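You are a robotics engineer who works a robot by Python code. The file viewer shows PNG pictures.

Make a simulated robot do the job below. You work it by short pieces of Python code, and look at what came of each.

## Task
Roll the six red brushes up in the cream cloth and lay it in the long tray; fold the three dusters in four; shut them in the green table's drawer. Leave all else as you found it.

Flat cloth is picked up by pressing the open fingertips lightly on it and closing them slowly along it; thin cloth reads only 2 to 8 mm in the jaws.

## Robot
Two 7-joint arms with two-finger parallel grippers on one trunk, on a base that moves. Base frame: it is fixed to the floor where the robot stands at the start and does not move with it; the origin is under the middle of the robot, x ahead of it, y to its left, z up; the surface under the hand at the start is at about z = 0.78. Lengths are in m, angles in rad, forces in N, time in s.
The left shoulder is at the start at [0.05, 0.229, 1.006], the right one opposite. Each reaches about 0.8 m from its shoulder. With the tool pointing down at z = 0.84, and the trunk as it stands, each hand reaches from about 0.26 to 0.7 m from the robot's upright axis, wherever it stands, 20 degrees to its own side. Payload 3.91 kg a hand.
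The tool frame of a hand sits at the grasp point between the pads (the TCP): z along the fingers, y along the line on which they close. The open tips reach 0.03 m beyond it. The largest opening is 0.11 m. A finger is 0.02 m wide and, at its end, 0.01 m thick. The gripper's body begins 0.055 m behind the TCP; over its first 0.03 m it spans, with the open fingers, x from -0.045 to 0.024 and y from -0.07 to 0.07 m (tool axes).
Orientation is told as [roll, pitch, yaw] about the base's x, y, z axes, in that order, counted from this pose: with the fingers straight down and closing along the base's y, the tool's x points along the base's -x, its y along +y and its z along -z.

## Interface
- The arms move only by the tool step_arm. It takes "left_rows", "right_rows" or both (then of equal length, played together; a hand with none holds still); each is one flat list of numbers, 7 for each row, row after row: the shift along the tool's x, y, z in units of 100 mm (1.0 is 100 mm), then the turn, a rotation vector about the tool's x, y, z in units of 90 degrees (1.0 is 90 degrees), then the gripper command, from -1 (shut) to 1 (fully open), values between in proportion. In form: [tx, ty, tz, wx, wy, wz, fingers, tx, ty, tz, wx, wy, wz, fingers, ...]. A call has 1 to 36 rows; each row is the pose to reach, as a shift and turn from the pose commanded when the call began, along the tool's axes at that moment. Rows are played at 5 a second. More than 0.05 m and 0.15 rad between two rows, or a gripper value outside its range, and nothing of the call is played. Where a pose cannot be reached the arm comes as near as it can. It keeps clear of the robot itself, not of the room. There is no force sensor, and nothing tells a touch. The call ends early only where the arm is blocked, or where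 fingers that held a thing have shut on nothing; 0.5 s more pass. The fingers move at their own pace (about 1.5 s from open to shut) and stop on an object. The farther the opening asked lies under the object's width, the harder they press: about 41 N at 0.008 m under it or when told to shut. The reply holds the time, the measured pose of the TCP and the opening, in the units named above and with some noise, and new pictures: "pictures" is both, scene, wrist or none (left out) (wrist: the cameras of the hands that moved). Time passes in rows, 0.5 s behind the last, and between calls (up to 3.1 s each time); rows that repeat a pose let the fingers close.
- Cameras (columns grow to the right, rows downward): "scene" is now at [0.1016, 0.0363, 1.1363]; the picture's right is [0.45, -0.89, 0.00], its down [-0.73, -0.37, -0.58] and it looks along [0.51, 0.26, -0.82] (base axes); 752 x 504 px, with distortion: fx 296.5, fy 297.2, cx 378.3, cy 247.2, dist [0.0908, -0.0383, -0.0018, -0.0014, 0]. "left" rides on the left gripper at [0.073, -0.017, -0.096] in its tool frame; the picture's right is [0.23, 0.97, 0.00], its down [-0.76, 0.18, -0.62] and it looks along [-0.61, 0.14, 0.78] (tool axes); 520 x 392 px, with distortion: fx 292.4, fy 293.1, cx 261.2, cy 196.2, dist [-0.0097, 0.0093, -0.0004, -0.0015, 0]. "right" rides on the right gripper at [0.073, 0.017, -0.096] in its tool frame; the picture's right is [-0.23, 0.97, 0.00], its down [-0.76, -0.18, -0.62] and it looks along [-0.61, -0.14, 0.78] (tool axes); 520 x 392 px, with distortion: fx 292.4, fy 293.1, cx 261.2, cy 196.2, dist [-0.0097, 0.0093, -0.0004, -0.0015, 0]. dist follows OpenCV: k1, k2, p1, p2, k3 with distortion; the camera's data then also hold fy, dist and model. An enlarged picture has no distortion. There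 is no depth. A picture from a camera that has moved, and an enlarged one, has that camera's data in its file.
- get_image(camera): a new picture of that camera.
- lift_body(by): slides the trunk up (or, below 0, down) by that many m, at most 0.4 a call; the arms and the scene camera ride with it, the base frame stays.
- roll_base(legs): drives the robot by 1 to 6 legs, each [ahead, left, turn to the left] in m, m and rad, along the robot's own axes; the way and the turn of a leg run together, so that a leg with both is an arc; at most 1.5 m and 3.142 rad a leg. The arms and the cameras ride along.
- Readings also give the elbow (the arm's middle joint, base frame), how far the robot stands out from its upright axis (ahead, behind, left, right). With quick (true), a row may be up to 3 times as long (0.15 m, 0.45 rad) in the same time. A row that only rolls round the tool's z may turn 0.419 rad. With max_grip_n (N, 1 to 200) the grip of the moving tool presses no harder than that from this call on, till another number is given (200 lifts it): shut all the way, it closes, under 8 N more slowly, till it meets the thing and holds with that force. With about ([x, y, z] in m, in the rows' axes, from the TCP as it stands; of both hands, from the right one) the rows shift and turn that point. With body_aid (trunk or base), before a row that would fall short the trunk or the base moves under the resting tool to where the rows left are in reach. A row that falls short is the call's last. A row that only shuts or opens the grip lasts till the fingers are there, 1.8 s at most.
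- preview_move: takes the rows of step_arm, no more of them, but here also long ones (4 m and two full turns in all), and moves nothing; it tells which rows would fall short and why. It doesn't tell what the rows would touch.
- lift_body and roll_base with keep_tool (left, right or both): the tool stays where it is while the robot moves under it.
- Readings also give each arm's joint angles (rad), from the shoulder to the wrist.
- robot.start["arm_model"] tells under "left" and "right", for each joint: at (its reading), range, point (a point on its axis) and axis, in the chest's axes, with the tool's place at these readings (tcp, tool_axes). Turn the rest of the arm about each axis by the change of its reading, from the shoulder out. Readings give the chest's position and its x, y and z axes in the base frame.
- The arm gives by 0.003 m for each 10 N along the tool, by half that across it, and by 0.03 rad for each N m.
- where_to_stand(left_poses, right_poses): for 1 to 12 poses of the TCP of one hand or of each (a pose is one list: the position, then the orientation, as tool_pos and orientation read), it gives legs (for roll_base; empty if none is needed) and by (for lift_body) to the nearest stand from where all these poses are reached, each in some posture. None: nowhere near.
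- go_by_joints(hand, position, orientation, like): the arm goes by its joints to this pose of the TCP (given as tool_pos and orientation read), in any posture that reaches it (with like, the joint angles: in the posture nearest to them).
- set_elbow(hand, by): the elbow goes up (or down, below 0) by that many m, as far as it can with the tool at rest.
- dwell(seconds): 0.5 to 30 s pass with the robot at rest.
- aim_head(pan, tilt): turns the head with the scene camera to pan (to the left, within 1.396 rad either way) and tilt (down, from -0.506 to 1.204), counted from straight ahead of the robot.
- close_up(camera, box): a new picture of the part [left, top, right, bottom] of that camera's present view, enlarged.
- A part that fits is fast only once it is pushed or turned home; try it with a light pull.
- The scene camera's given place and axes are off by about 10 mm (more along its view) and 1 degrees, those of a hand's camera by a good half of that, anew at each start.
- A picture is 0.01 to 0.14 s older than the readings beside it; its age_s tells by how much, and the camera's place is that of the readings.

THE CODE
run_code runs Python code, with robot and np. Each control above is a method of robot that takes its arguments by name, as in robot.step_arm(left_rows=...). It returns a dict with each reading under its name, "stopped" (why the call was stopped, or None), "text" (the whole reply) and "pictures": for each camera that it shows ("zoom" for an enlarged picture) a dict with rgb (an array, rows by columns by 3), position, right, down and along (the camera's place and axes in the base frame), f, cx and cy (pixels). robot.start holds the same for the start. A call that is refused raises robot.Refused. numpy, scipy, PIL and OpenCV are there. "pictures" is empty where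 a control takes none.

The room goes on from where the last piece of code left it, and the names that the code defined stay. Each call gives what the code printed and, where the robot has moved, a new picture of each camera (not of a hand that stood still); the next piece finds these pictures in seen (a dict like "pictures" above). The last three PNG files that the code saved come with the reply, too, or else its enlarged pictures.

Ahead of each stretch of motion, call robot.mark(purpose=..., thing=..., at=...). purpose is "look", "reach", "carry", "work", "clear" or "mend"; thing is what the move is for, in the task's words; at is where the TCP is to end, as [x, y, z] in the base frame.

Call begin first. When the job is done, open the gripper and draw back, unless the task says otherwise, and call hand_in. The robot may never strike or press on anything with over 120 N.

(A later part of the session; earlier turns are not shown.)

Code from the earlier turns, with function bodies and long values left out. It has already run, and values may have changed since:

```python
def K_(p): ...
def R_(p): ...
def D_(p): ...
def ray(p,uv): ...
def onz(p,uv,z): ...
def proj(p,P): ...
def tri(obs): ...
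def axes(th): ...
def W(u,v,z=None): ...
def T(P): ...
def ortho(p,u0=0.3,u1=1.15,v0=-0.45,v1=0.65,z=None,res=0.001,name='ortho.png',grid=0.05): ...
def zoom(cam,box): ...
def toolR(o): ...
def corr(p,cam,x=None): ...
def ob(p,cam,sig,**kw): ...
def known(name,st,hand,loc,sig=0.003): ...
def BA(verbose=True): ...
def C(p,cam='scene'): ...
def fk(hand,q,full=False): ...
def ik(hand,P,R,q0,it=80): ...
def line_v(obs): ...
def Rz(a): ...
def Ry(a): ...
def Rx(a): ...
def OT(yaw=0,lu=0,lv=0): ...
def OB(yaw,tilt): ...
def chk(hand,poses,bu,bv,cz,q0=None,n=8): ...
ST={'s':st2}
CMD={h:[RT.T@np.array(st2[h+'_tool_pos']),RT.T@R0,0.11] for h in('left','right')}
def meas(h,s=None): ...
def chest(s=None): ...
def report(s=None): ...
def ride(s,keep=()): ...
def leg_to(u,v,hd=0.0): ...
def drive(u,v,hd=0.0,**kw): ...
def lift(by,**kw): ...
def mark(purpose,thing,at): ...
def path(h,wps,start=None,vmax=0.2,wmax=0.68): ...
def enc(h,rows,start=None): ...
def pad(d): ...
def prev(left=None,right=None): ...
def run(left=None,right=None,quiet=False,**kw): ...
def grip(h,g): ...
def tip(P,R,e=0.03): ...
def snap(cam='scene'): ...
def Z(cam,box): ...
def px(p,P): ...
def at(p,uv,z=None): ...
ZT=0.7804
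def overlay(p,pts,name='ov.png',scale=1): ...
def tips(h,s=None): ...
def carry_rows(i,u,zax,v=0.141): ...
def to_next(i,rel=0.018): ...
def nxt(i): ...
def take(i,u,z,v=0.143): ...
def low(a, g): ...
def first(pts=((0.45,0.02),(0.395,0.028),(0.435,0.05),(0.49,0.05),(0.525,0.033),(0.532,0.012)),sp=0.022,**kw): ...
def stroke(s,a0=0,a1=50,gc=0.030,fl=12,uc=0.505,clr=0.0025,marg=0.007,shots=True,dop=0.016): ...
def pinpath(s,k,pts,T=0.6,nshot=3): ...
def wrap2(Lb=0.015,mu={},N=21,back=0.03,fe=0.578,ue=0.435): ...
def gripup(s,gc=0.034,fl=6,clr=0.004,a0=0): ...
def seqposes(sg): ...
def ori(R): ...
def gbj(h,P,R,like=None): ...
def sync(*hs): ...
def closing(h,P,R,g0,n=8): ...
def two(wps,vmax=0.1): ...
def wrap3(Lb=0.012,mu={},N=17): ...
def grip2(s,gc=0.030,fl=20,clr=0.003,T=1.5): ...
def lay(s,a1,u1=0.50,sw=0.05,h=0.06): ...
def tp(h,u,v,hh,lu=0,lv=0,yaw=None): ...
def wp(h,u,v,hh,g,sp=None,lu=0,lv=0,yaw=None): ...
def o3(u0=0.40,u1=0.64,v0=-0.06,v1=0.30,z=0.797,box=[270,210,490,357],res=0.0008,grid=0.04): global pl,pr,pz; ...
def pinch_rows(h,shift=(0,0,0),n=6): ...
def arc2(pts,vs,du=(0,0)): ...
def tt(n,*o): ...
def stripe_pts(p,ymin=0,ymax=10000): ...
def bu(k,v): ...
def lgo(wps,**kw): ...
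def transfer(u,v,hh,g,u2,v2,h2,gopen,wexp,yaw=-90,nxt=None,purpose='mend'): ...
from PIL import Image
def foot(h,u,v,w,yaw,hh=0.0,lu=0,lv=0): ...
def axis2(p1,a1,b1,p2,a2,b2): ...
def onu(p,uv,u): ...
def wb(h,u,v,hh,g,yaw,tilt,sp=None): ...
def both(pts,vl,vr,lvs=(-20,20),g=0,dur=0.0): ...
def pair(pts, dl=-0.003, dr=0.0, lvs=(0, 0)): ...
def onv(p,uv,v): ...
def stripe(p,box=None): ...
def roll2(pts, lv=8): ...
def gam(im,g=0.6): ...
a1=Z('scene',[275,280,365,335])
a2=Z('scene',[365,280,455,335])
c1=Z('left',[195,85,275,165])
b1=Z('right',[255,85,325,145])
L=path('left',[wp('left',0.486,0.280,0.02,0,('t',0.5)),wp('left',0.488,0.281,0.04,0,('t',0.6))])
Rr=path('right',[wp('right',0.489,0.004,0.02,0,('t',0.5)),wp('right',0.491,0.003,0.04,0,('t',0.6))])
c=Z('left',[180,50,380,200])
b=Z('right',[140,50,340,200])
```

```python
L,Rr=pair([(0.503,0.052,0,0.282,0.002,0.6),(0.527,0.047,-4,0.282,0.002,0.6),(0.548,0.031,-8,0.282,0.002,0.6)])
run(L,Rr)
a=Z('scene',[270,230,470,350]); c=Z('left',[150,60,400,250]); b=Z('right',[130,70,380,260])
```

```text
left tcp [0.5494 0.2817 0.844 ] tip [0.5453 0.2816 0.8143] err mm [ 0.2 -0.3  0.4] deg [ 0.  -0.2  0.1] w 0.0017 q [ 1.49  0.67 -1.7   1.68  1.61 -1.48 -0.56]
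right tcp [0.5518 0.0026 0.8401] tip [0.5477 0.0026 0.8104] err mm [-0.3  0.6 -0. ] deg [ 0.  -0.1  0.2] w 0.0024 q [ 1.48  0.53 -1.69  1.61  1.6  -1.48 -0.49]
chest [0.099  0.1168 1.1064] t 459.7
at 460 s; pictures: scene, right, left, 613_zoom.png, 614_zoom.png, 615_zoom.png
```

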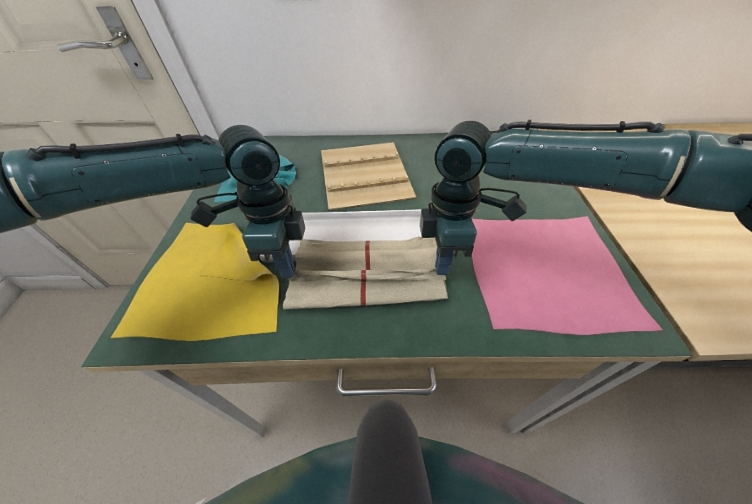

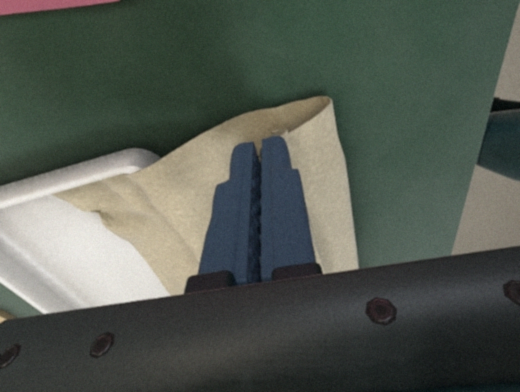

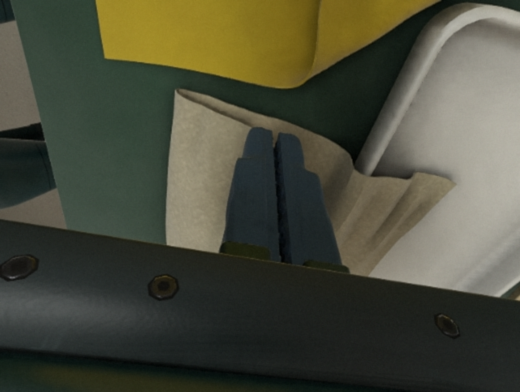

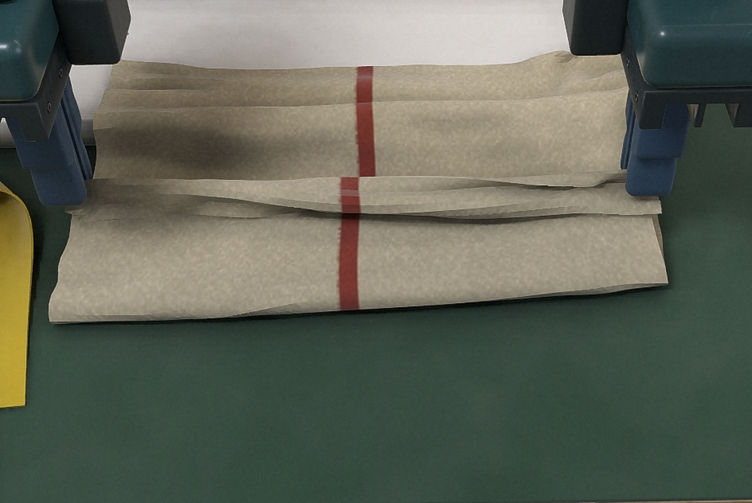

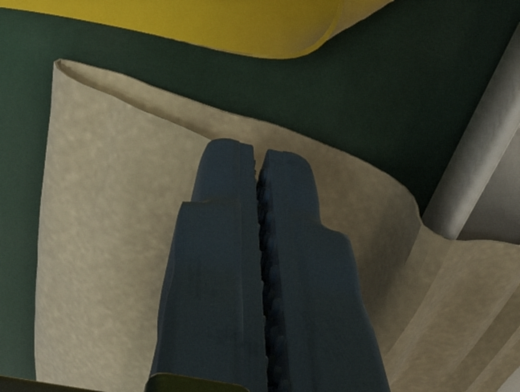

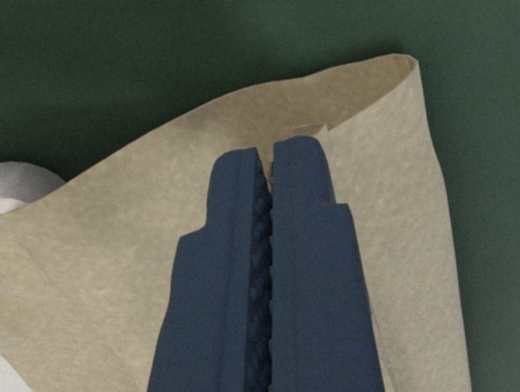

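```python
print('fold',[at(a,p,ZT+0.004)[:2] for p in ((50,322),(200,317),(350,310),(520,296),(667,284))])
print(at(c,(56,62),ZT+0.006),at(b,(416,60),ZT+0.002))
print('hem',[at(a,p,ZT+0.03)[:2] for p in ((90,180),(350,177),(350,212),(600,173),(660,213))])
```

```text
fold [array([0.4933, 0.2879]), array([0.4944, 0.2183]), array([0.4966, 0.1486]), array([0.5023, 0.069 ]), array([ 0.5072, -0.0006])]
[0.4908 0.2811 0.7864] [ 0.5009 -0.0035  0.7824]
hem [array([0.5554, 0.274 ]), array([0.5542, 0.1484]), array([0.5337, 0.1479]), array([0.5536, 0.0281]), array([0.5297, 0.0031])]
at 460 s; pictures: none, as the robot has not moved
```

```python
L=path('left',[wp('left',0.557,0.282,0.02,0,('t',0.6),lu=-10),wp('left',0.560,0.282,0.005,0,('t',0.6),lu=-10)])
Rr=path('right',[wp('right',0.557,0.002,0.022,0,('t',0.6),lu=-10),wp('right',0.562,0.002,0.007,0,('t',0.6),lu=-10)])
run(L,Rr)
a=Z('scene',[270,230,470,350]); c=Z('left',[150,60,400,250]); b=Z('right',[130,70,380,260])
```

```text
left tcp [0.5653 0.2825 0.8177] tip [0.5601 0.2824 0.7882] err mm [0.1 0.5 0.3] deg [-0.1 -0.   0.1] w 0.0017 q [ 1.44  0.62 -1.7   1.54  1.61 -1.46 -0.64]
right tcp [0.5673 0.0032 0.8158] tip [0.5622 0.0033 0.7862] err mm [ 0.1  1.2 -0.1] deg [ 0.1 -0.2  0.2] w 0.0024 q [ 1.43  0.48 -1.69  1.48  1.61 -1.46 -0.57]
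chest [0.099  0.117  1.1064] t 461.4
at 461 s; pictures: scene, right, left, 618_zoom.png, 619_zoom.png, 620_zoom.png
```

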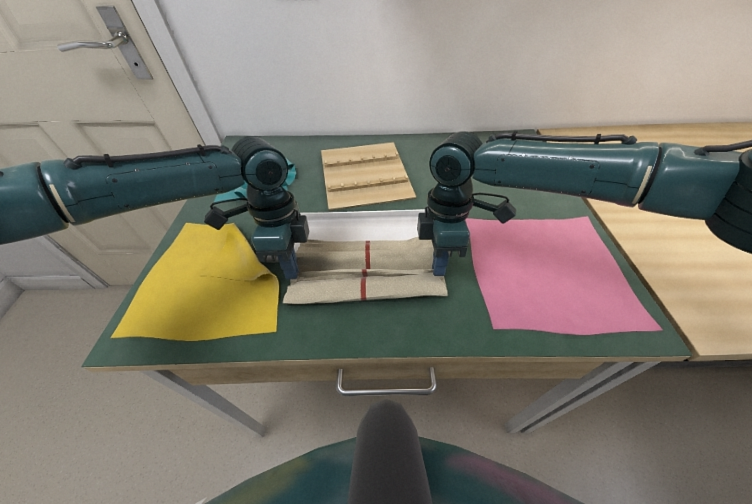

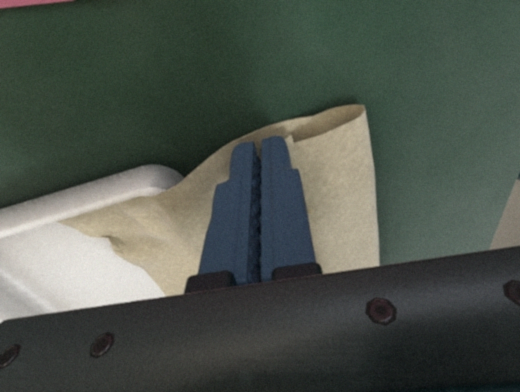

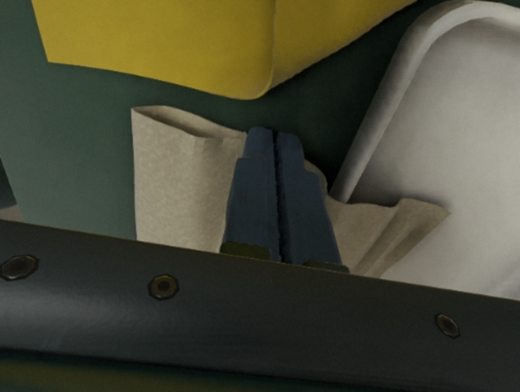

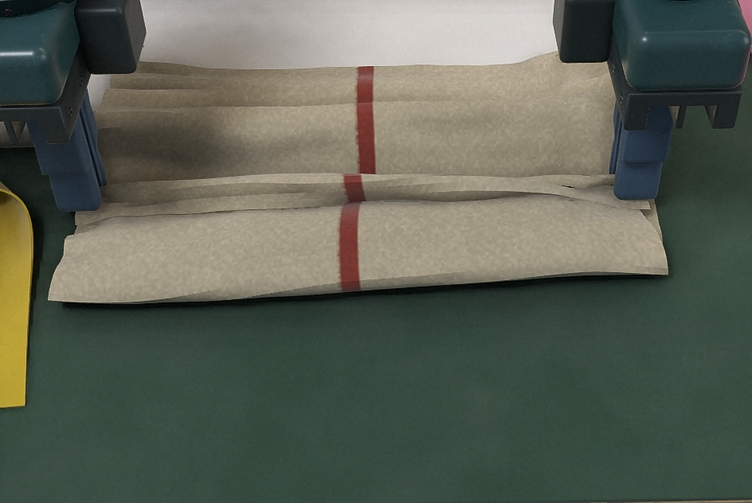

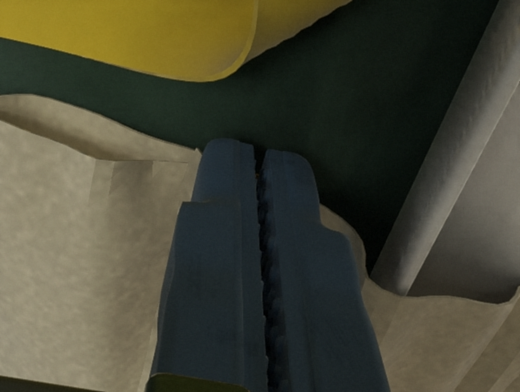

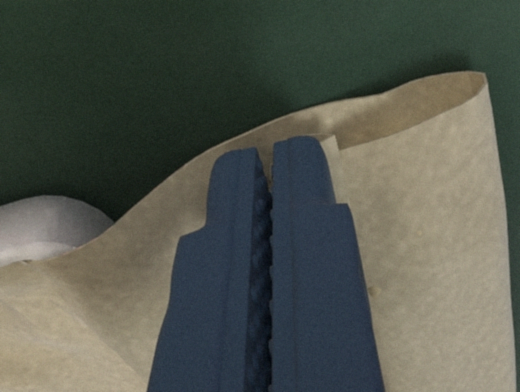

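```python
L=path('left',[wp('left',0.566,0.282,0.006,0.016,('t',0.6),lu=-10),wp('left',0.566,0.283,0.007,0.016,('t',0.4),lu=-10),wp('left',0.569,0.287,0.04,0.018,('t',0.6),lu=-6),wp('left',0.605,0.275,0.065,0.024,('t',0.5)),wp('left',0.638,0.264,0.055,0.024,('t',0.5))])
Rr=path('right',[wp('right',0.568,0.002,0.008,0.016,('t',0.6),lu=-10),wp('right',0.568,0.001,0.009,0.016,('t',0.4),lu=-10),wp('right',0.571,-0.003,0.04,0.018,('t',0.6),lu=-6),wp('right',0.608,0.01,0.065,0.025,('t',0.5)),wp('right',0.642,0.02,0.055,0.025,('t',0.5))])
mark('reach','cream cloth',L[-1][0])
run(L,Rr)
a=Z('scene',[270,210,470,330]); c=Z('left',[170,50,330,170]); b=Z('right',[190,50,350,170])
Image.fromarray(a['rgb']).save('/tmp/se.png'); Image.fromarray(np.hstack([gam(c['rgb'],0.8),b['rgb']])).save('/tmp/ends.png')
```

```text
left tcp [0.6382 0.2641 0.868 ] tip [0.6383 0.264  0.838 ] err mm [0.2 0.1 0.1] deg [-0.1 -0.1  0.1] w 0.0228 q [ 1.53  0.51 -1.66  1.37  1.56 -1.45 -0.7 ]
right tcp [0.6418 0.0214 0.8644] tip [0.6418 0.0214 0.8344] err mm [-0.2  1.4 -0. ] deg [ 0.  -0.2  0.2] w 0.0238 q [ 1.52  0.36 -1.66  1.28  1.55 -1.46 -0.65]
chest [0.099  0.1168 1.1048] t 464.5
at 464 s; pictures: scene, right, left, se.png, ends.png
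```

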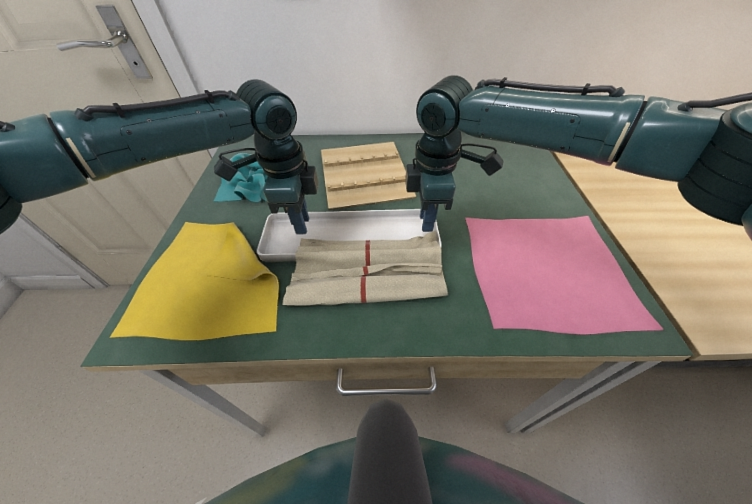

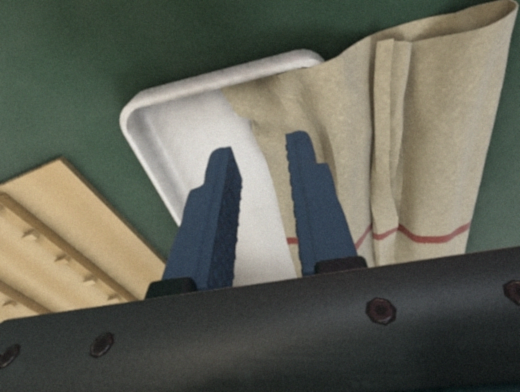

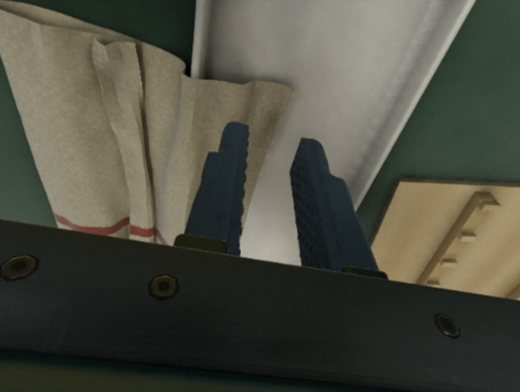

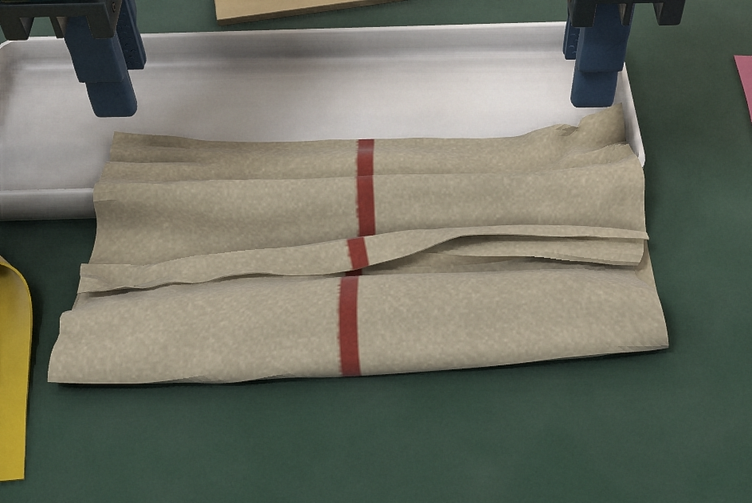

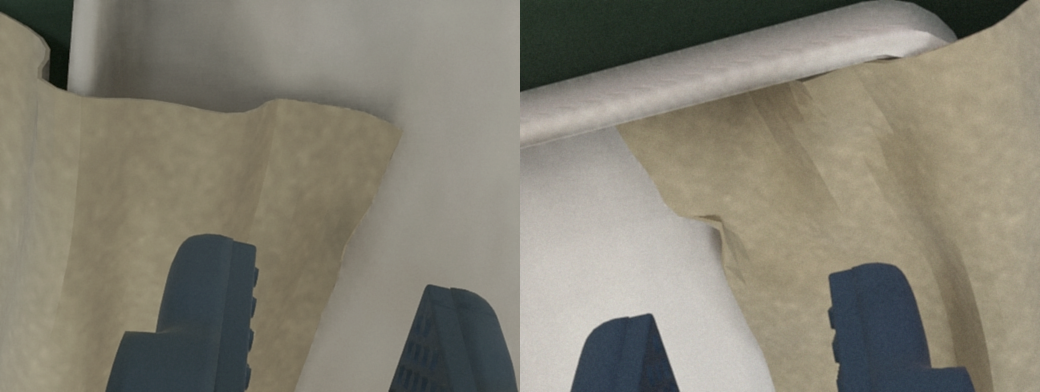

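```python
PL=[at(c,p,ZT+0.008+0.0025)[:2] for p in ((402,128),(360,215),(340,270))]; PR=[at(b,p,ZT+0.006)[:2] for p in ((95,127),(155,212),(200,228),(225,320))]
print(PL,PR); tt('FL',(c,(402,128)),(a,(114,132))); tt('FR',(b,(95,127)),(a,(620,102)))
print('tips L',at(c,(254,246),0.838),at(c,(428,286),0.838),'R',at(b,(132,315),0.8344),at(b,(310,274),0.8344))
print('tray wall',at(b,(40,137),ZT+0.022))
```

```text
[array([0.6516, 0.2746]), array([0.6488, 0.2572]), array([0.6482, 0.2454])] [array([0.6597, 0.0002]), array([0.6536, 0.0179]), array([0.6461, 0.0229]), array([0.646 , 0.0434])]
FL [0.649  0.2782] h 0.0166 res 2.1
FR [0.6595 0.    ] h 0.0161 res 3.3
tips L [0.6277 0.2684 0.838 ] [0.6532 0.2683 0.838 ] R [0.6522 0.0133 0.8344] [0.6256 0.0126 0.8344]
tray wall [ 0.6654 -0.005   0.8024]
at 464 s; pictures: none, as the robot has not moved
```

```python
L=path('left',[wp('left',0.640,0.268,0.025,0.022,('t',0.6)),wp('left',0.640,0.268,0.003,0.022,('t',0.8))])
Rr=path('right',[wp('right',0.649,0.017,0.025,0.027,('t',0.6)),wp('right',0.649,0.017,0.002,0.027,('t',0.8))])
run(L,Rr,quiet=True)
print(meas('left')[0]-CMD['left'][0],meas('right')[0]-CMD['right'][0])
run(pinch_rows('left',(-0.008,0,0),4),pinch_rows('right',(-0.009,0,0),4),quiet=True); print(ST['s']['left_grip_width'],ST['s']['right_grip_width'])
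mark('work','cream cloth',tp('left',0.46,0.275,0.01)[0])
L=path('left',[wp('left',0.632,0.268,0.025,0,('t',0.5)),wp('left',0.622,0.272,0.06,0,('t',0.6))])
Rr=path('right',[wp('right',0.640,0.017,0.025,0,('t',0.5)),wp('right',0.628,0.0145,0.06,0,('t',0.6))])
run(L,Rr)
a=Z('scene',[270,200,470,320])
```

```text
[ 0.0002 -0.0001  0.0021] [-0.0001  0.0004  0.0025]
0.002 0.0017
left tcp [0.622  0.2713 0.8732] tip [0.6219 0.2713 0.8432] err mm [-0.  -0.7  0.3] deg [-0.1  0.1  0.1] w 0.002 q [ 1.54  0.56 -1.66  1.46  1.56 -1.46 -0.66]
right tcp [0.6284 0.0156 0.87  ] tip [0.6284 0.0158 0.84  ] err mm [0.4 1.1 0.6] deg [ 0.2 -0.  -0. ] w 0.0017 q [ 1.54  0.41 -1.67  1.37  1.57 -1.45 -0.61]
chest [0.0992 0.1167 1.1074] t 469.8
at 470 s; pictures: scene, right, left, 630_zoom.png
```

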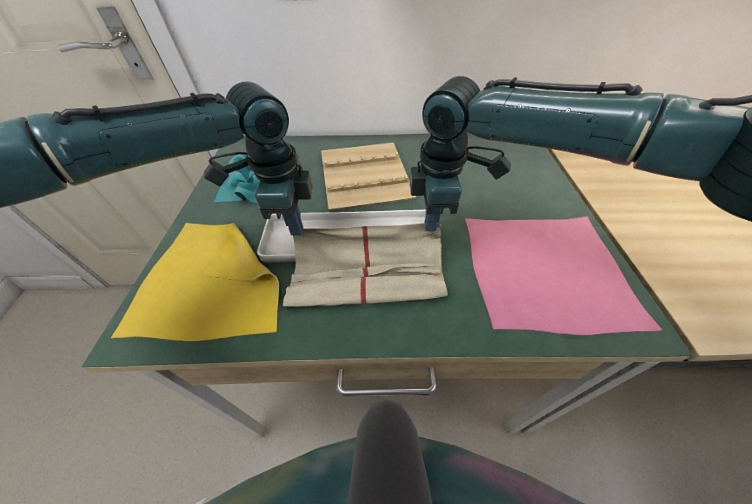

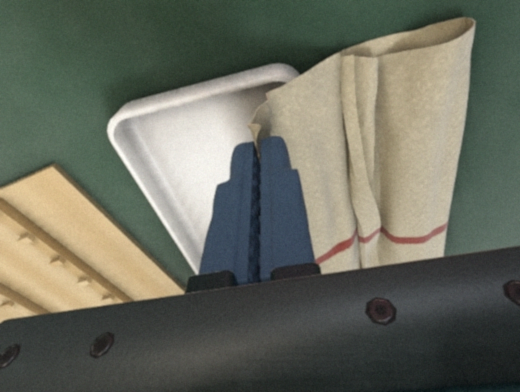

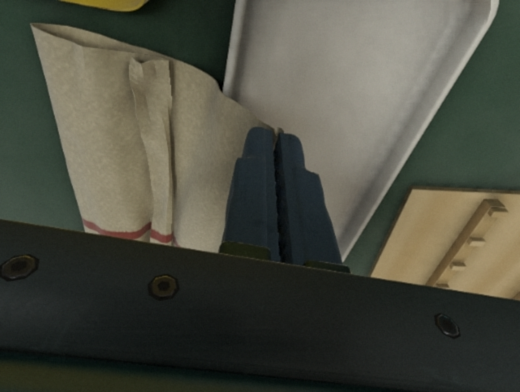

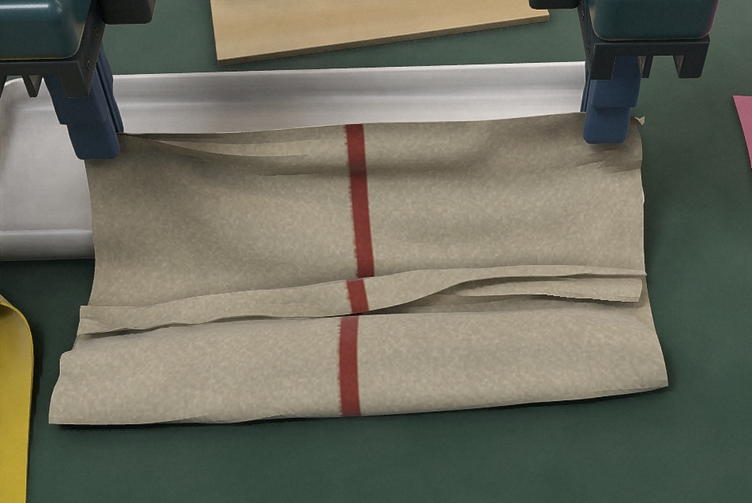

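```python
pts=[(0.595,0.083,3,0.5),(0.55,0.094,6,0.6),(0.51,0.084,10,0.5),(0.485,0.058,14,0.5),(0.477,0.035,16,0.5)]
L=path('left',[wp('left',p[0]-0.008,0.273+0.0008*i,p[1],0,('t',p[3]),lu=p[2]) for i,p in enumerate(pts)])
Rr=path('right',[wp('right',p[0]+0.003,0.016+0.0008*i,p[1],0,('t',p[3]),lu=p[2]) for i,p in enumerate(pts)])
run(L,Rr)
a=Z('scene',[270,240,470,360]); c=Z('left',[190,40,440,230]); b=Z('right',[90,40,340,230])
```

```text
left tcp [0.4605 0.2759 0.8464] tip [0.4688 0.2761 0.8176] err mm [-0.2 -0.3 -0.3] deg [ 0.2 -0.1  0. ] w 0.002 q [ 1.48  0.86 -1.78  2.33  1.05 -1.4  -0.04]
right tcp [0.4718 0.0199 0.8432] tip [0.4799 0.0199 0.8143] err mm [ 0.1  0.7 -0. ] deg [0.1 0.3 0.2] w 0.0017 q [ 1.51  0.62 -1.8   2.2   1.09 -1.4   0.09]
chest [0.0992 0.1166 1.1056] t 472.9
at 473 s; pictures: scene, right, left, 633_zoom.png, 634_zoom.png, 635_zoom.png
```

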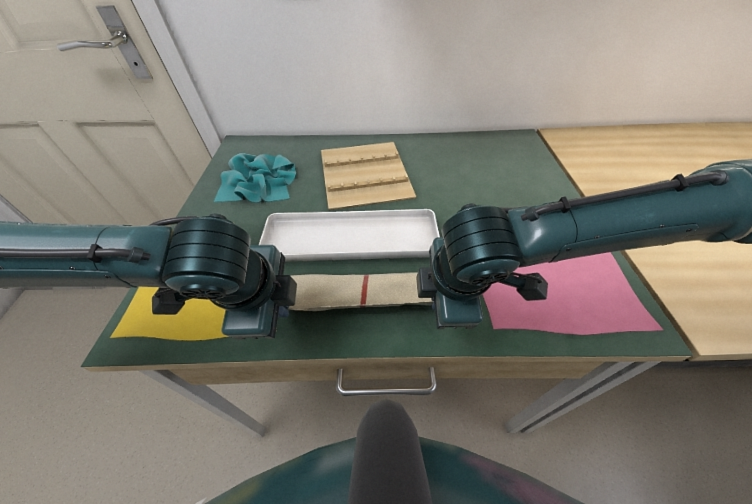

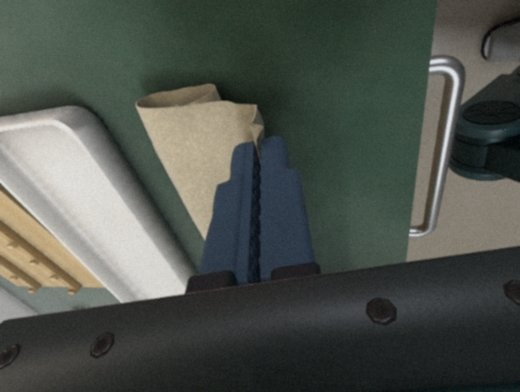

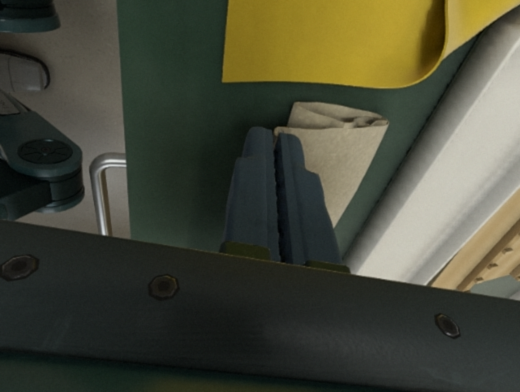

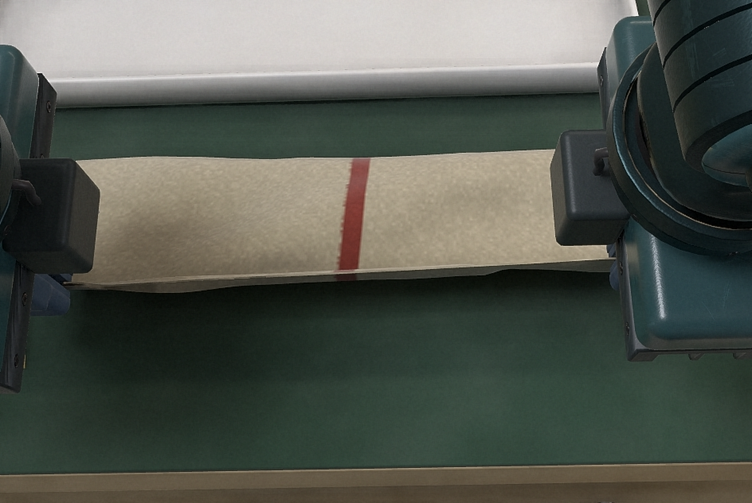

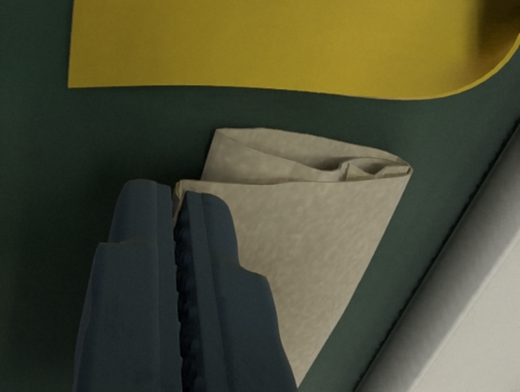

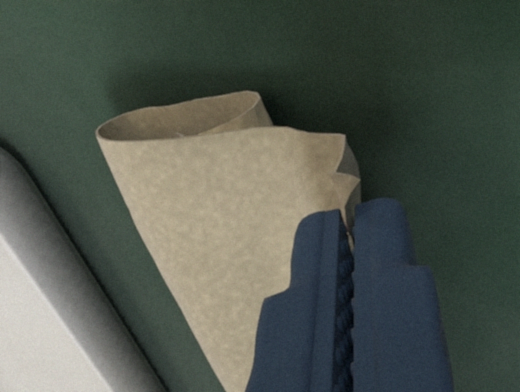

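```python
for h in (0.008,0.016):
    print('far',h,[at(a,p,ZT+h)[:2] for p in ((100,159),(360,158),(540,150))],at(c,(412,170),ZT+h+0.004)[:2],at(b,(95,134),ZT+h-0.002)[:2])
print('near',at(c,(217,129),ZT+0.009)[:2],at(b,(259,95),ZT+0.004)[:2])
print('hem L',at(c,(342,165),ZT+0.016)[:2])
```

```text
far 0.008 [array([0.5609, 0.2748]), array([0.5584, 0.1446]), array([0.5611, 0.0548])] [0.5569 0.2804] [ 0.561  -0.0032]
far 0.016 [array([0.5551, 0.272 ]), array([0.5527, 0.1442]), array([0.5553, 0.0559])] [0.5489 0.2837] [ 0.5534 -0.0059]
near [0.4906 0.284 ] [ 0.5058 -0.0067]
hem L [0.5282 0.2811]
at 473 s; pictures: none, as the robot has not moved
```

```python
def lr(pts,dl,dr,vl,vr):
    # (u,h,lean,t,g,dv)
    L=path('left',[wp('left',p[0]+dl,vl+(p[5] if len(p)>5 else 0),p[1],p[4],('t',p[3]),lu=p[2]) for p in pts])
    R=path('right',[wp('right',p[0]+dr,vr+(p[5] if len(p)>5 else 0),p[1],p[4],('t',p[3]),lu=p[2]) for p in pts])
    return L,R
L,Rr=lr([(0.471,0.018,16,0.5,0),(0.471,0.006,15,0.5,0),(0.464,0.007,15,0.6,0.016),(0.462,0.008,15,0.3,0.016),(0.456,0.04,12,0.6,0.02)],-0.009,0.004,0.276,0.0192)
L+=path('left',[wp('left',0.495,0.278,0.06,0.06,('t',0.6),lu=5),wp('left',0.519,0.278,0.05,0.08,('t',0.6))],start=L[-1])
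Rr+=path('right',[wp('right',0.505,0.008,0.06,0.06,('t',0.6),lu=5),wp('right',0.534,0.002,0.05,0.074,('t',0.6))],start=Rr[-1])
mark('reach','rolled cream cloth',tp('left',0.519,0.276,0.001)[0])
run(L,Rr)
a=Z('scene',[270,240,470,360]); c=Z('left',[150,40,390,220]); b=Z('right',[130,40,370,220])
```

```text
left tcp [0.5192 0.2778 0.8629] tip [0.5193 0.2778 0.8329] err mm [ 0.2 -0.2  0. ] deg [-0.  -0.1 -0.1] w 0.0799 q [ 1.54  0.76 -1.71  1.93  1.49 -1.43 -0.39]
right tcp [0.5337 0.003  0.8591] tip [0.5336 0.0029 0.8291] err mm [-0.3  1.  -0.3] deg [-0.1  0.1  0.1] w 0.0741 q [ 1.53  0.6  -1.71  1.82  1.5  -1.43 -0.34]
chest [0.0994 0.1167 1.1073] t 477.3
at 477 s; pictures: scene, right, left, 638_zoom.png, 639_zoom.png, 640_zoom.png
```

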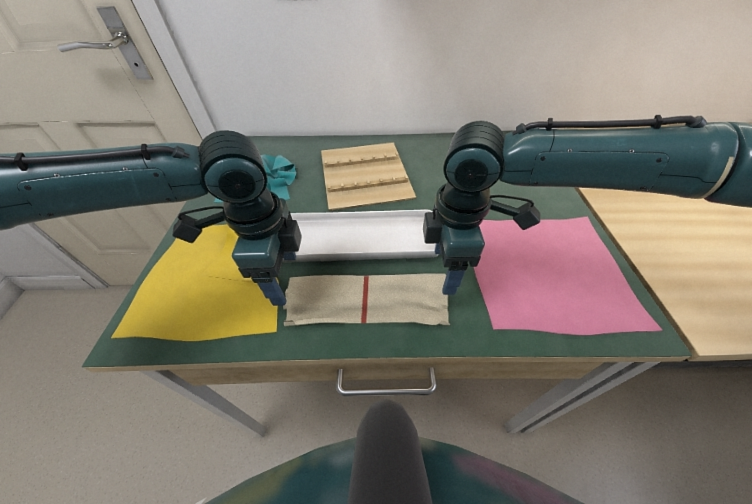

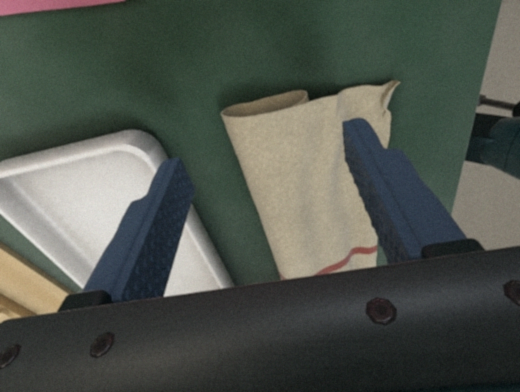

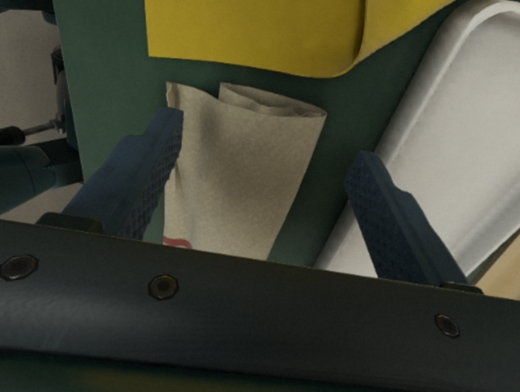

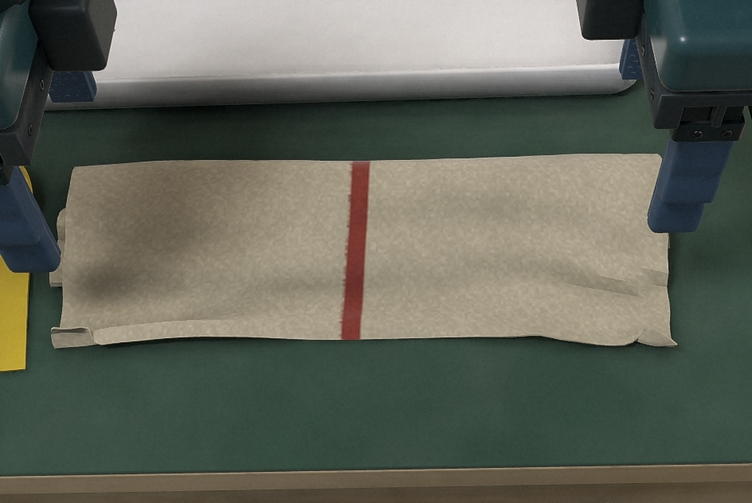

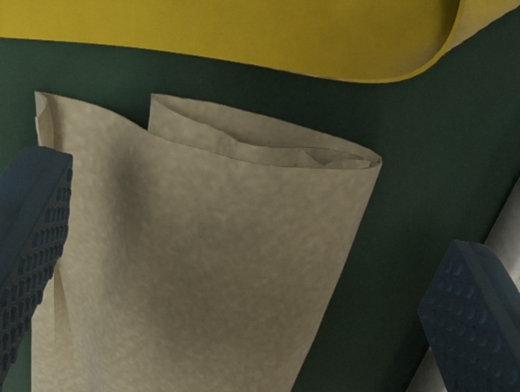

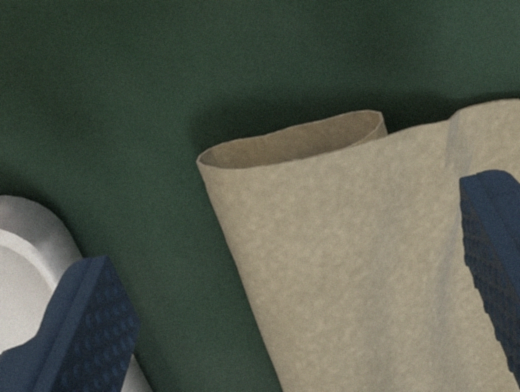

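```python
tt('L innerfold',(c,(152,95)),(a,(50,285))); tt('L far',(c,(381,163)),(a,(73,167))); tt('L tail',(c,(36,92)),(a,(52,346)))
print('L',[at(c,p,ZT+h)[:2] for p,h in (((152,95),0.008),((381,163),0.014),((150,130),0.014),((250,163),0.024),((36,92),0.01))])
print('R',[at(b,p,ZT+h)[:2] for p,h in (((380,113),0.004),((197,158),0.012),((280,163),0.02),((450,120),0.008),((510,100),0.003))])
print('tips L',at(c,(72,155),0.8329),at(c,(454,241),0.8329),'R',at(b,(105,257),0.8291),at(b,(460,179),0.8291))
print('scene R edge',[at(a,p,ZT+h)[:2] for p,h in (((660,155),0.014),((668,240),0.02),((668,272),0.01),((677,344),0.005))])
```

```text
L innerfold [0.4905 0.2848] h 0.0111 res 1.2
L far [0.5511 0.2838] h 0.0187 res 1.1
L tail [0.4612 0.2783] h 0.0093 res 1.5
L [array([0.4912, 0.2829]), array([0.5537, 0.2815]), array([0.4923, 0.276 ]), array([0.5185, 0.2775]), array([0.4623, 0.2774])]
R [array([ 0.503 , -0.0066]), array([ 0.552 , -0.0086]), array([ 0.5301, -0.0056]), array([ 0.4859, -0.0021]), array([ 0.4694, -0.0019])]
tips L [0.4799 0.2825 0.8329] [0.5635 0.2821 0.8329] R [ 0.5707 -0.0047  0.8291] [ 0.4916 -0.0057  0.8291]
scene R edge [array([ 0.5535, -0.0032]), array([0.5016, 0.0023]), array([0.4907, 0.0025]), array([0.4576, 0.0032])]
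at 477 s; pictures: none, as the robot has not moved
```

```python
L=path('left',[wp('left',0.5205,0.273,0.022,0.074,('t',0.6)),wp('left',0.5205,0.273,0.001,0.074,('t',0.7))])
Rr=path('right',[wp('right',0.5315,0.004,0.022,0.065,('t',0.6)),wp('right',0.5315,0.004,0.001,0.065,('t',0.7))])
run(L,Rr,quiet=True,max_grip_n=35)
print(meas('left')[0]-CMD['left'][0],meas('right')[0]-CMD['right'][0])
run(pinch_rows('left',(0.002,-0.003,0),8),pinch_rows('right',(-0.002,0.002,0),8))
a=Z('scene',[270,240,470,360]); c=Z('left',[170,50,370,200]); b=Z('right',[150,50,350,200])
```

```text
[ 0.0002  0.0003 -0.0002] [ 0.0001  0.001  -0.0004]
left tcp [0.5227 0.2707 0.8144] tip [0.5227 0.2707 0.7844] err mm [0.2 0.7 0.5] deg [0.2 0.  0.1] w 0.0095 q [ 1.44  0.71 -1.74  1.87  1.4  -1.36 -0.38]
right tcp [0.5295 0.0064 0.8111] tip [0.5295 0.0062 0.7811] err mm [0.  0.4 0.7] deg [-0.3  0.1  0.1] w 0.0037 q [ 1.46  0.57 -1.77  1.79  1.42 -1.35 -0.32]
chest [0.0991 0.1167 1.1072] t 483.8
at 485 s; pictures: scene, right, left, 644_zoom.png, 645_zoom.png, 646_zoom.png
```

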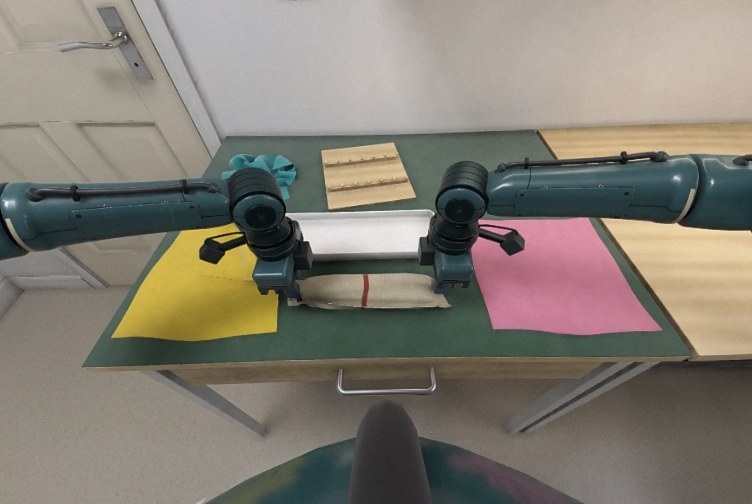

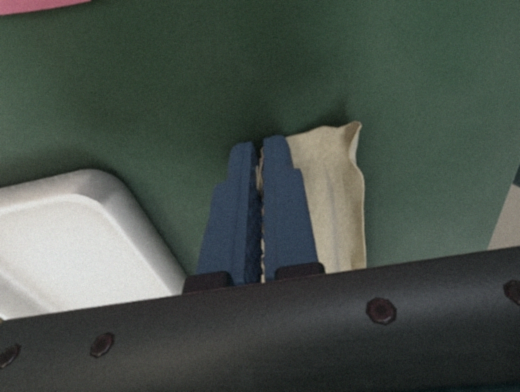

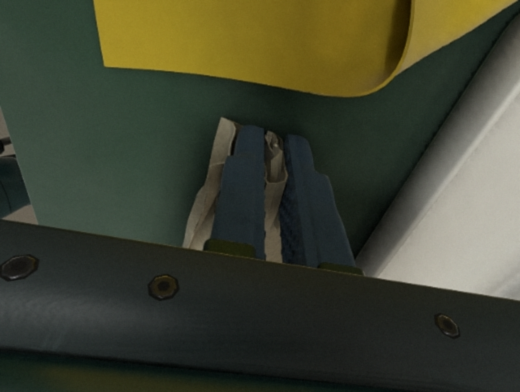

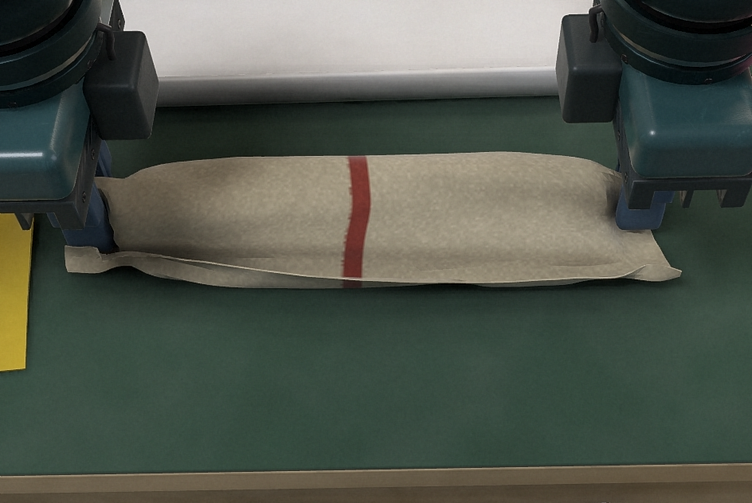

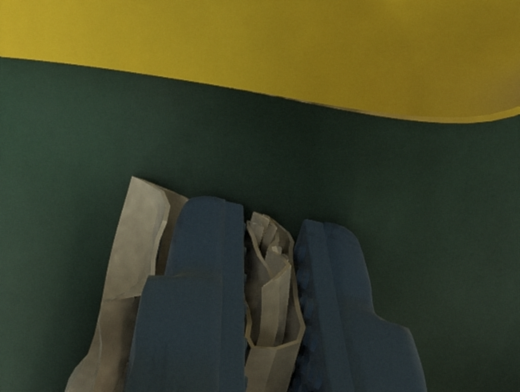

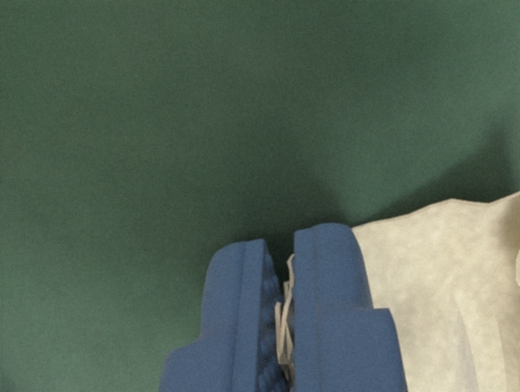

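```python
mark('carry','rolled cream cloth',tp('left',0.645,0.31,0.008)[0])
L,Rr=lr([(0.526,0.008,0,0.6,0),(0.526,0.03,0,0.8,0)],-0.0035,0.0035,0.270,0.006)
run(L,Rr)
a=Z('scene',[270,230,470,350]); c=Z('left',[170,50,370,200]); b=Z('right',[150,50,350,200])
```

```text
left tcp [0.5225 0.2702 0.8426] tip [0.5225 0.2703 0.8126] err mm [ 0.   0.2 -0.3] deg [0.2 0.  0.1] w 0.0088 q [ 1.5   0.72 -1.73  1.9   1.45 -1.4  -0.38]
right tcp [0.5293 0.0066 0.8387] tip [0.5291 0.0064 0.8087] err mm [-0.2  0.6 -0.7] deg [-0.3  0.2  0.1] w 0.0037 q [ 1.5   0.58 -1.73  1.82  1.46 -1.4  -0.32]
chest [0.0995 0.1167 1.1075] t 487.3
at 488 s; pictures: scene, right, left, 649_zoom.png, 650_zoom.png, 651_zoom.png
```

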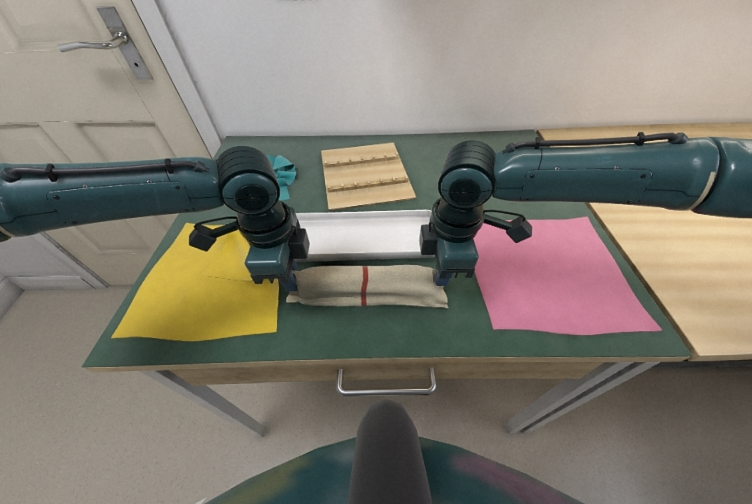

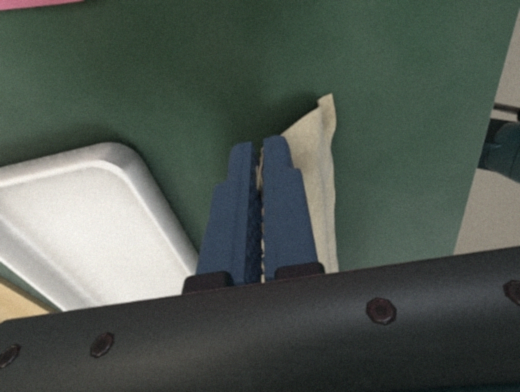

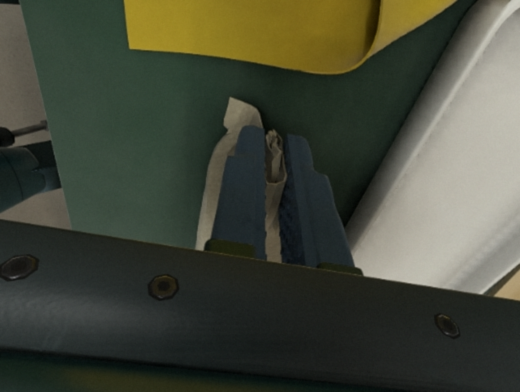

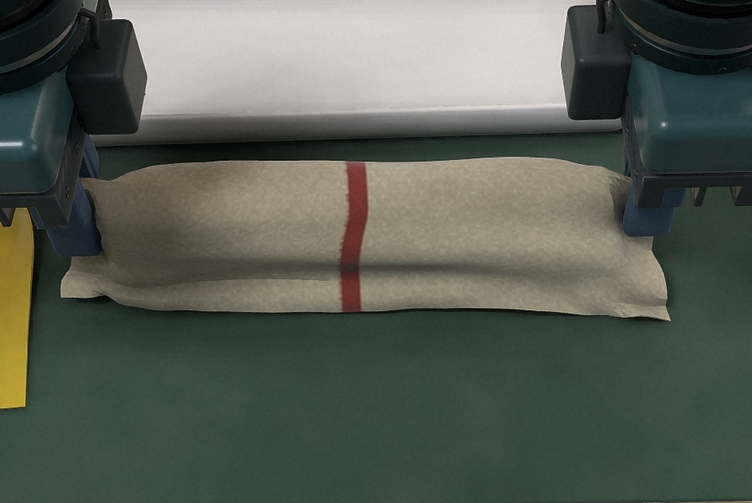

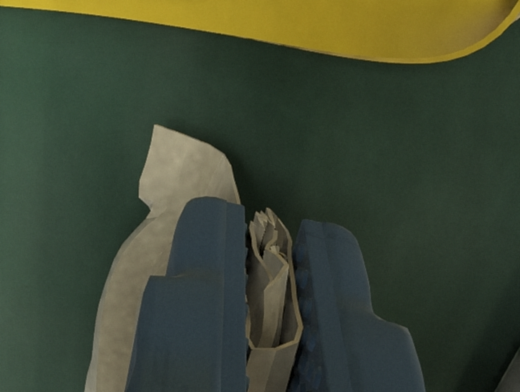

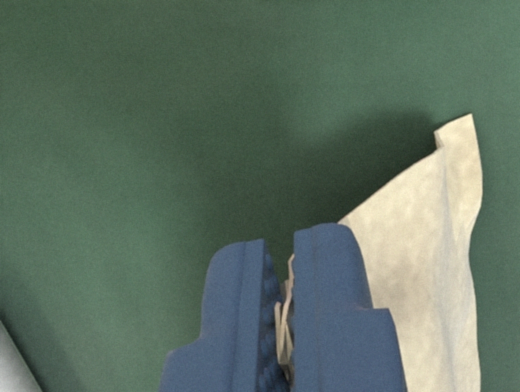

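```python
L,Rr=lr([(0.53,0.062,3,0.8,0,0.003)],-0.0035,0.0035,0.270,0.006)
run(L,Rr)
a=Z('scene',[270,210,470,330])
```

```text
left tcp [0.5252 0.2733 0.8747] tip [0.5269 0.2734 0.8447] err mm [ 0.2  0.3 -0.2] deg [ 0.2 -0.2  0.1] w 0.0088 q [ 1.56  0.75 -1.7   1.95  1.46 -1.43 -0.36]
right tcp [0.5312 0.0096 0.8706] tip [0.5328 0.0095 0.8406] err mm [-0.7  0.6 -0.8] deg [-0.2 -0.1  0.1] w 0.0037 q [ 1.55  0.59 -1.7   1.87  1.46 -1.43 -0.28]
chest [0.0994 0.1168 1.1075] t 489.3
at 489 s; pictures: scene, right, left, 654_zoom.png
```

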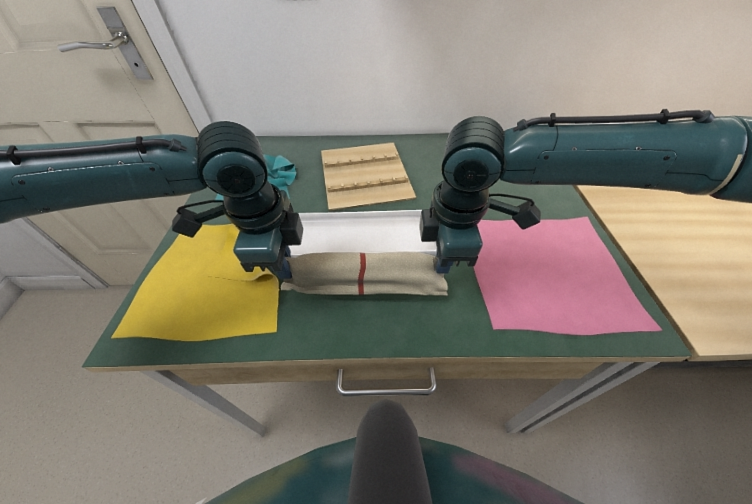

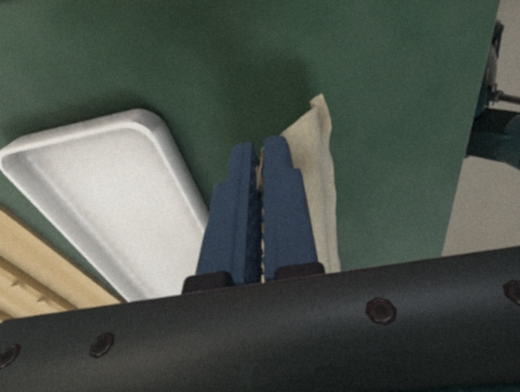

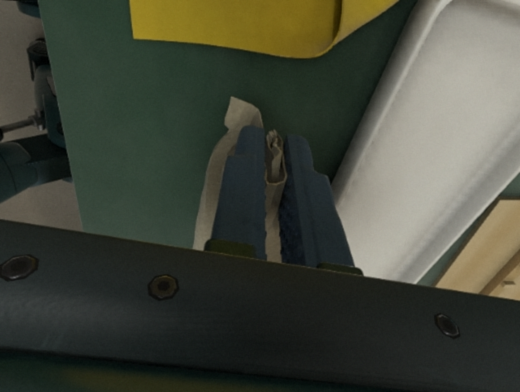

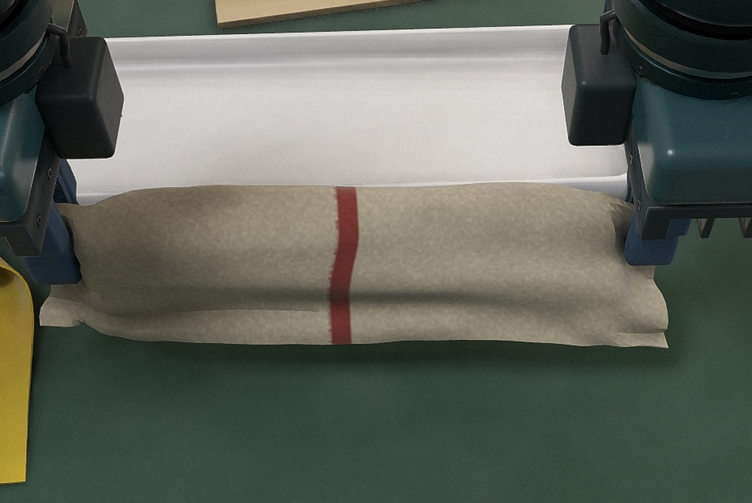

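```python
c=snap('left'); b=snap('right'); s=snap('scene')
tt('L tail',(c,(231,97)),(a,(40,325))); tt('R tail',(b,(324,94)),(a,(668,347)))
t_=Z('scene',[250,195,455,275])
print('tray',[at(s,p,ZT+0.025)[:2] for p in ((270,213),(432,209),(258,253))])
print('R cam rim',[at(b,p,ZT+0.024)[:2] for p in ((5,150),(70,122),(140,110),(160,120),(208,225),(3,165),(120,300))])
print('L cam rim',[at(c,p,ZT+0.028)[:2] for p in ((415,12),(338,198),(520,150),(415,283),(440,0))])
```

```text
L tail [0.5061 0.2833] h 0.0472 res 1.0
R tail [0.4976 0.0013] h 0.0265 res 3.5
tray [array([0.7178, 0.3556]), array([0.7211, 0.0014]), array([0.6045, 0.3532])]
R cam rim [array([ 0.702 , -0.0068]), array([ 0.6455, -0.0152]), array([ 0.5992, -0.0132]), array([ 0.5904, -0.0051]), array([0.5919, 0.0824]), array([0.7129, 0.003 ]), array([0.7213, 0.1702])]
L cam rim [array([0.5857, 0.3348]), array([0.5949, 0.2201]), array([0.6987, 0.2822]), array([0.7134, 0.1346]), array([0.5946, 0.3417])]
at 489 s; pictures: 659_zoom.png
```

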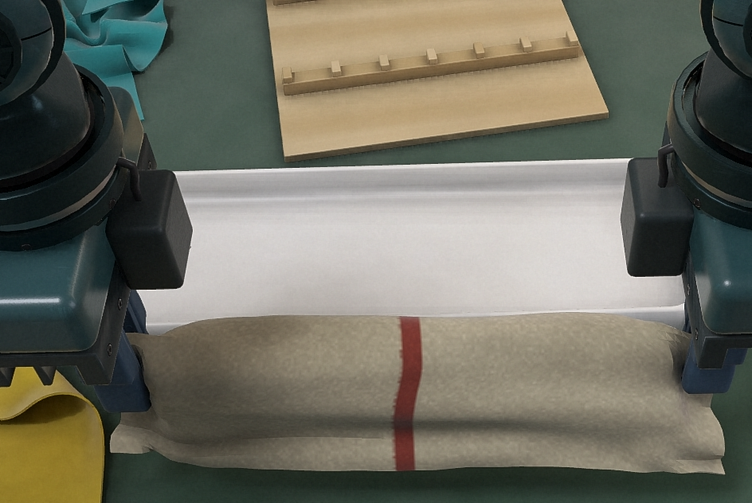

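```python
L,Rr=lr([(0.58,0.08,18,0.8,0,0.018),(0.65,0.078,34,0.8,0,0.033),(0.692,0.052,42,0.8,0,0.038)],-0.0035,0.0035,0.270,0.006)
L2,R2=lr([(0.68,0.032,42,0.6,0,0.038)],-0.0035,0.0035,0.270,0.006)
if prev(L,Rr): run(L,Rr)
a=Z('scene',[250,170,460,290]); c=Z('left',[150,40,390,220]); b=Z('right',[130,40,370,220])
```

```text
12 rows: every row is in reach
left tcp [0.6688 0.3084 0.8569] tip [0.6888 0.3084 0.8345] err mm [ 0.4  0.4 -0.3] deg [-0.1  0.2  0. ] w 0.0092 q [ 1.45  0.78 -1.77  1.81  0.69 -1.04 -0.22]
right tcp [0.6755 0.0442 0.8536] tip [0.6957 0.0442 0.8314] err mm [ 0.1  0.2 -0.1] deg [-0.  -0.2 -0.1] w 0.0037 q [ 1.5   0.42 -1.83  1.65  0.7  -1.15 -0.04]
chest [0.0995 0.1167 1.1068] t 492.7
at 493 s; pictures: scene, right, left, 662_zoom.png, 663_zoom.png, 664_zoom.png
```

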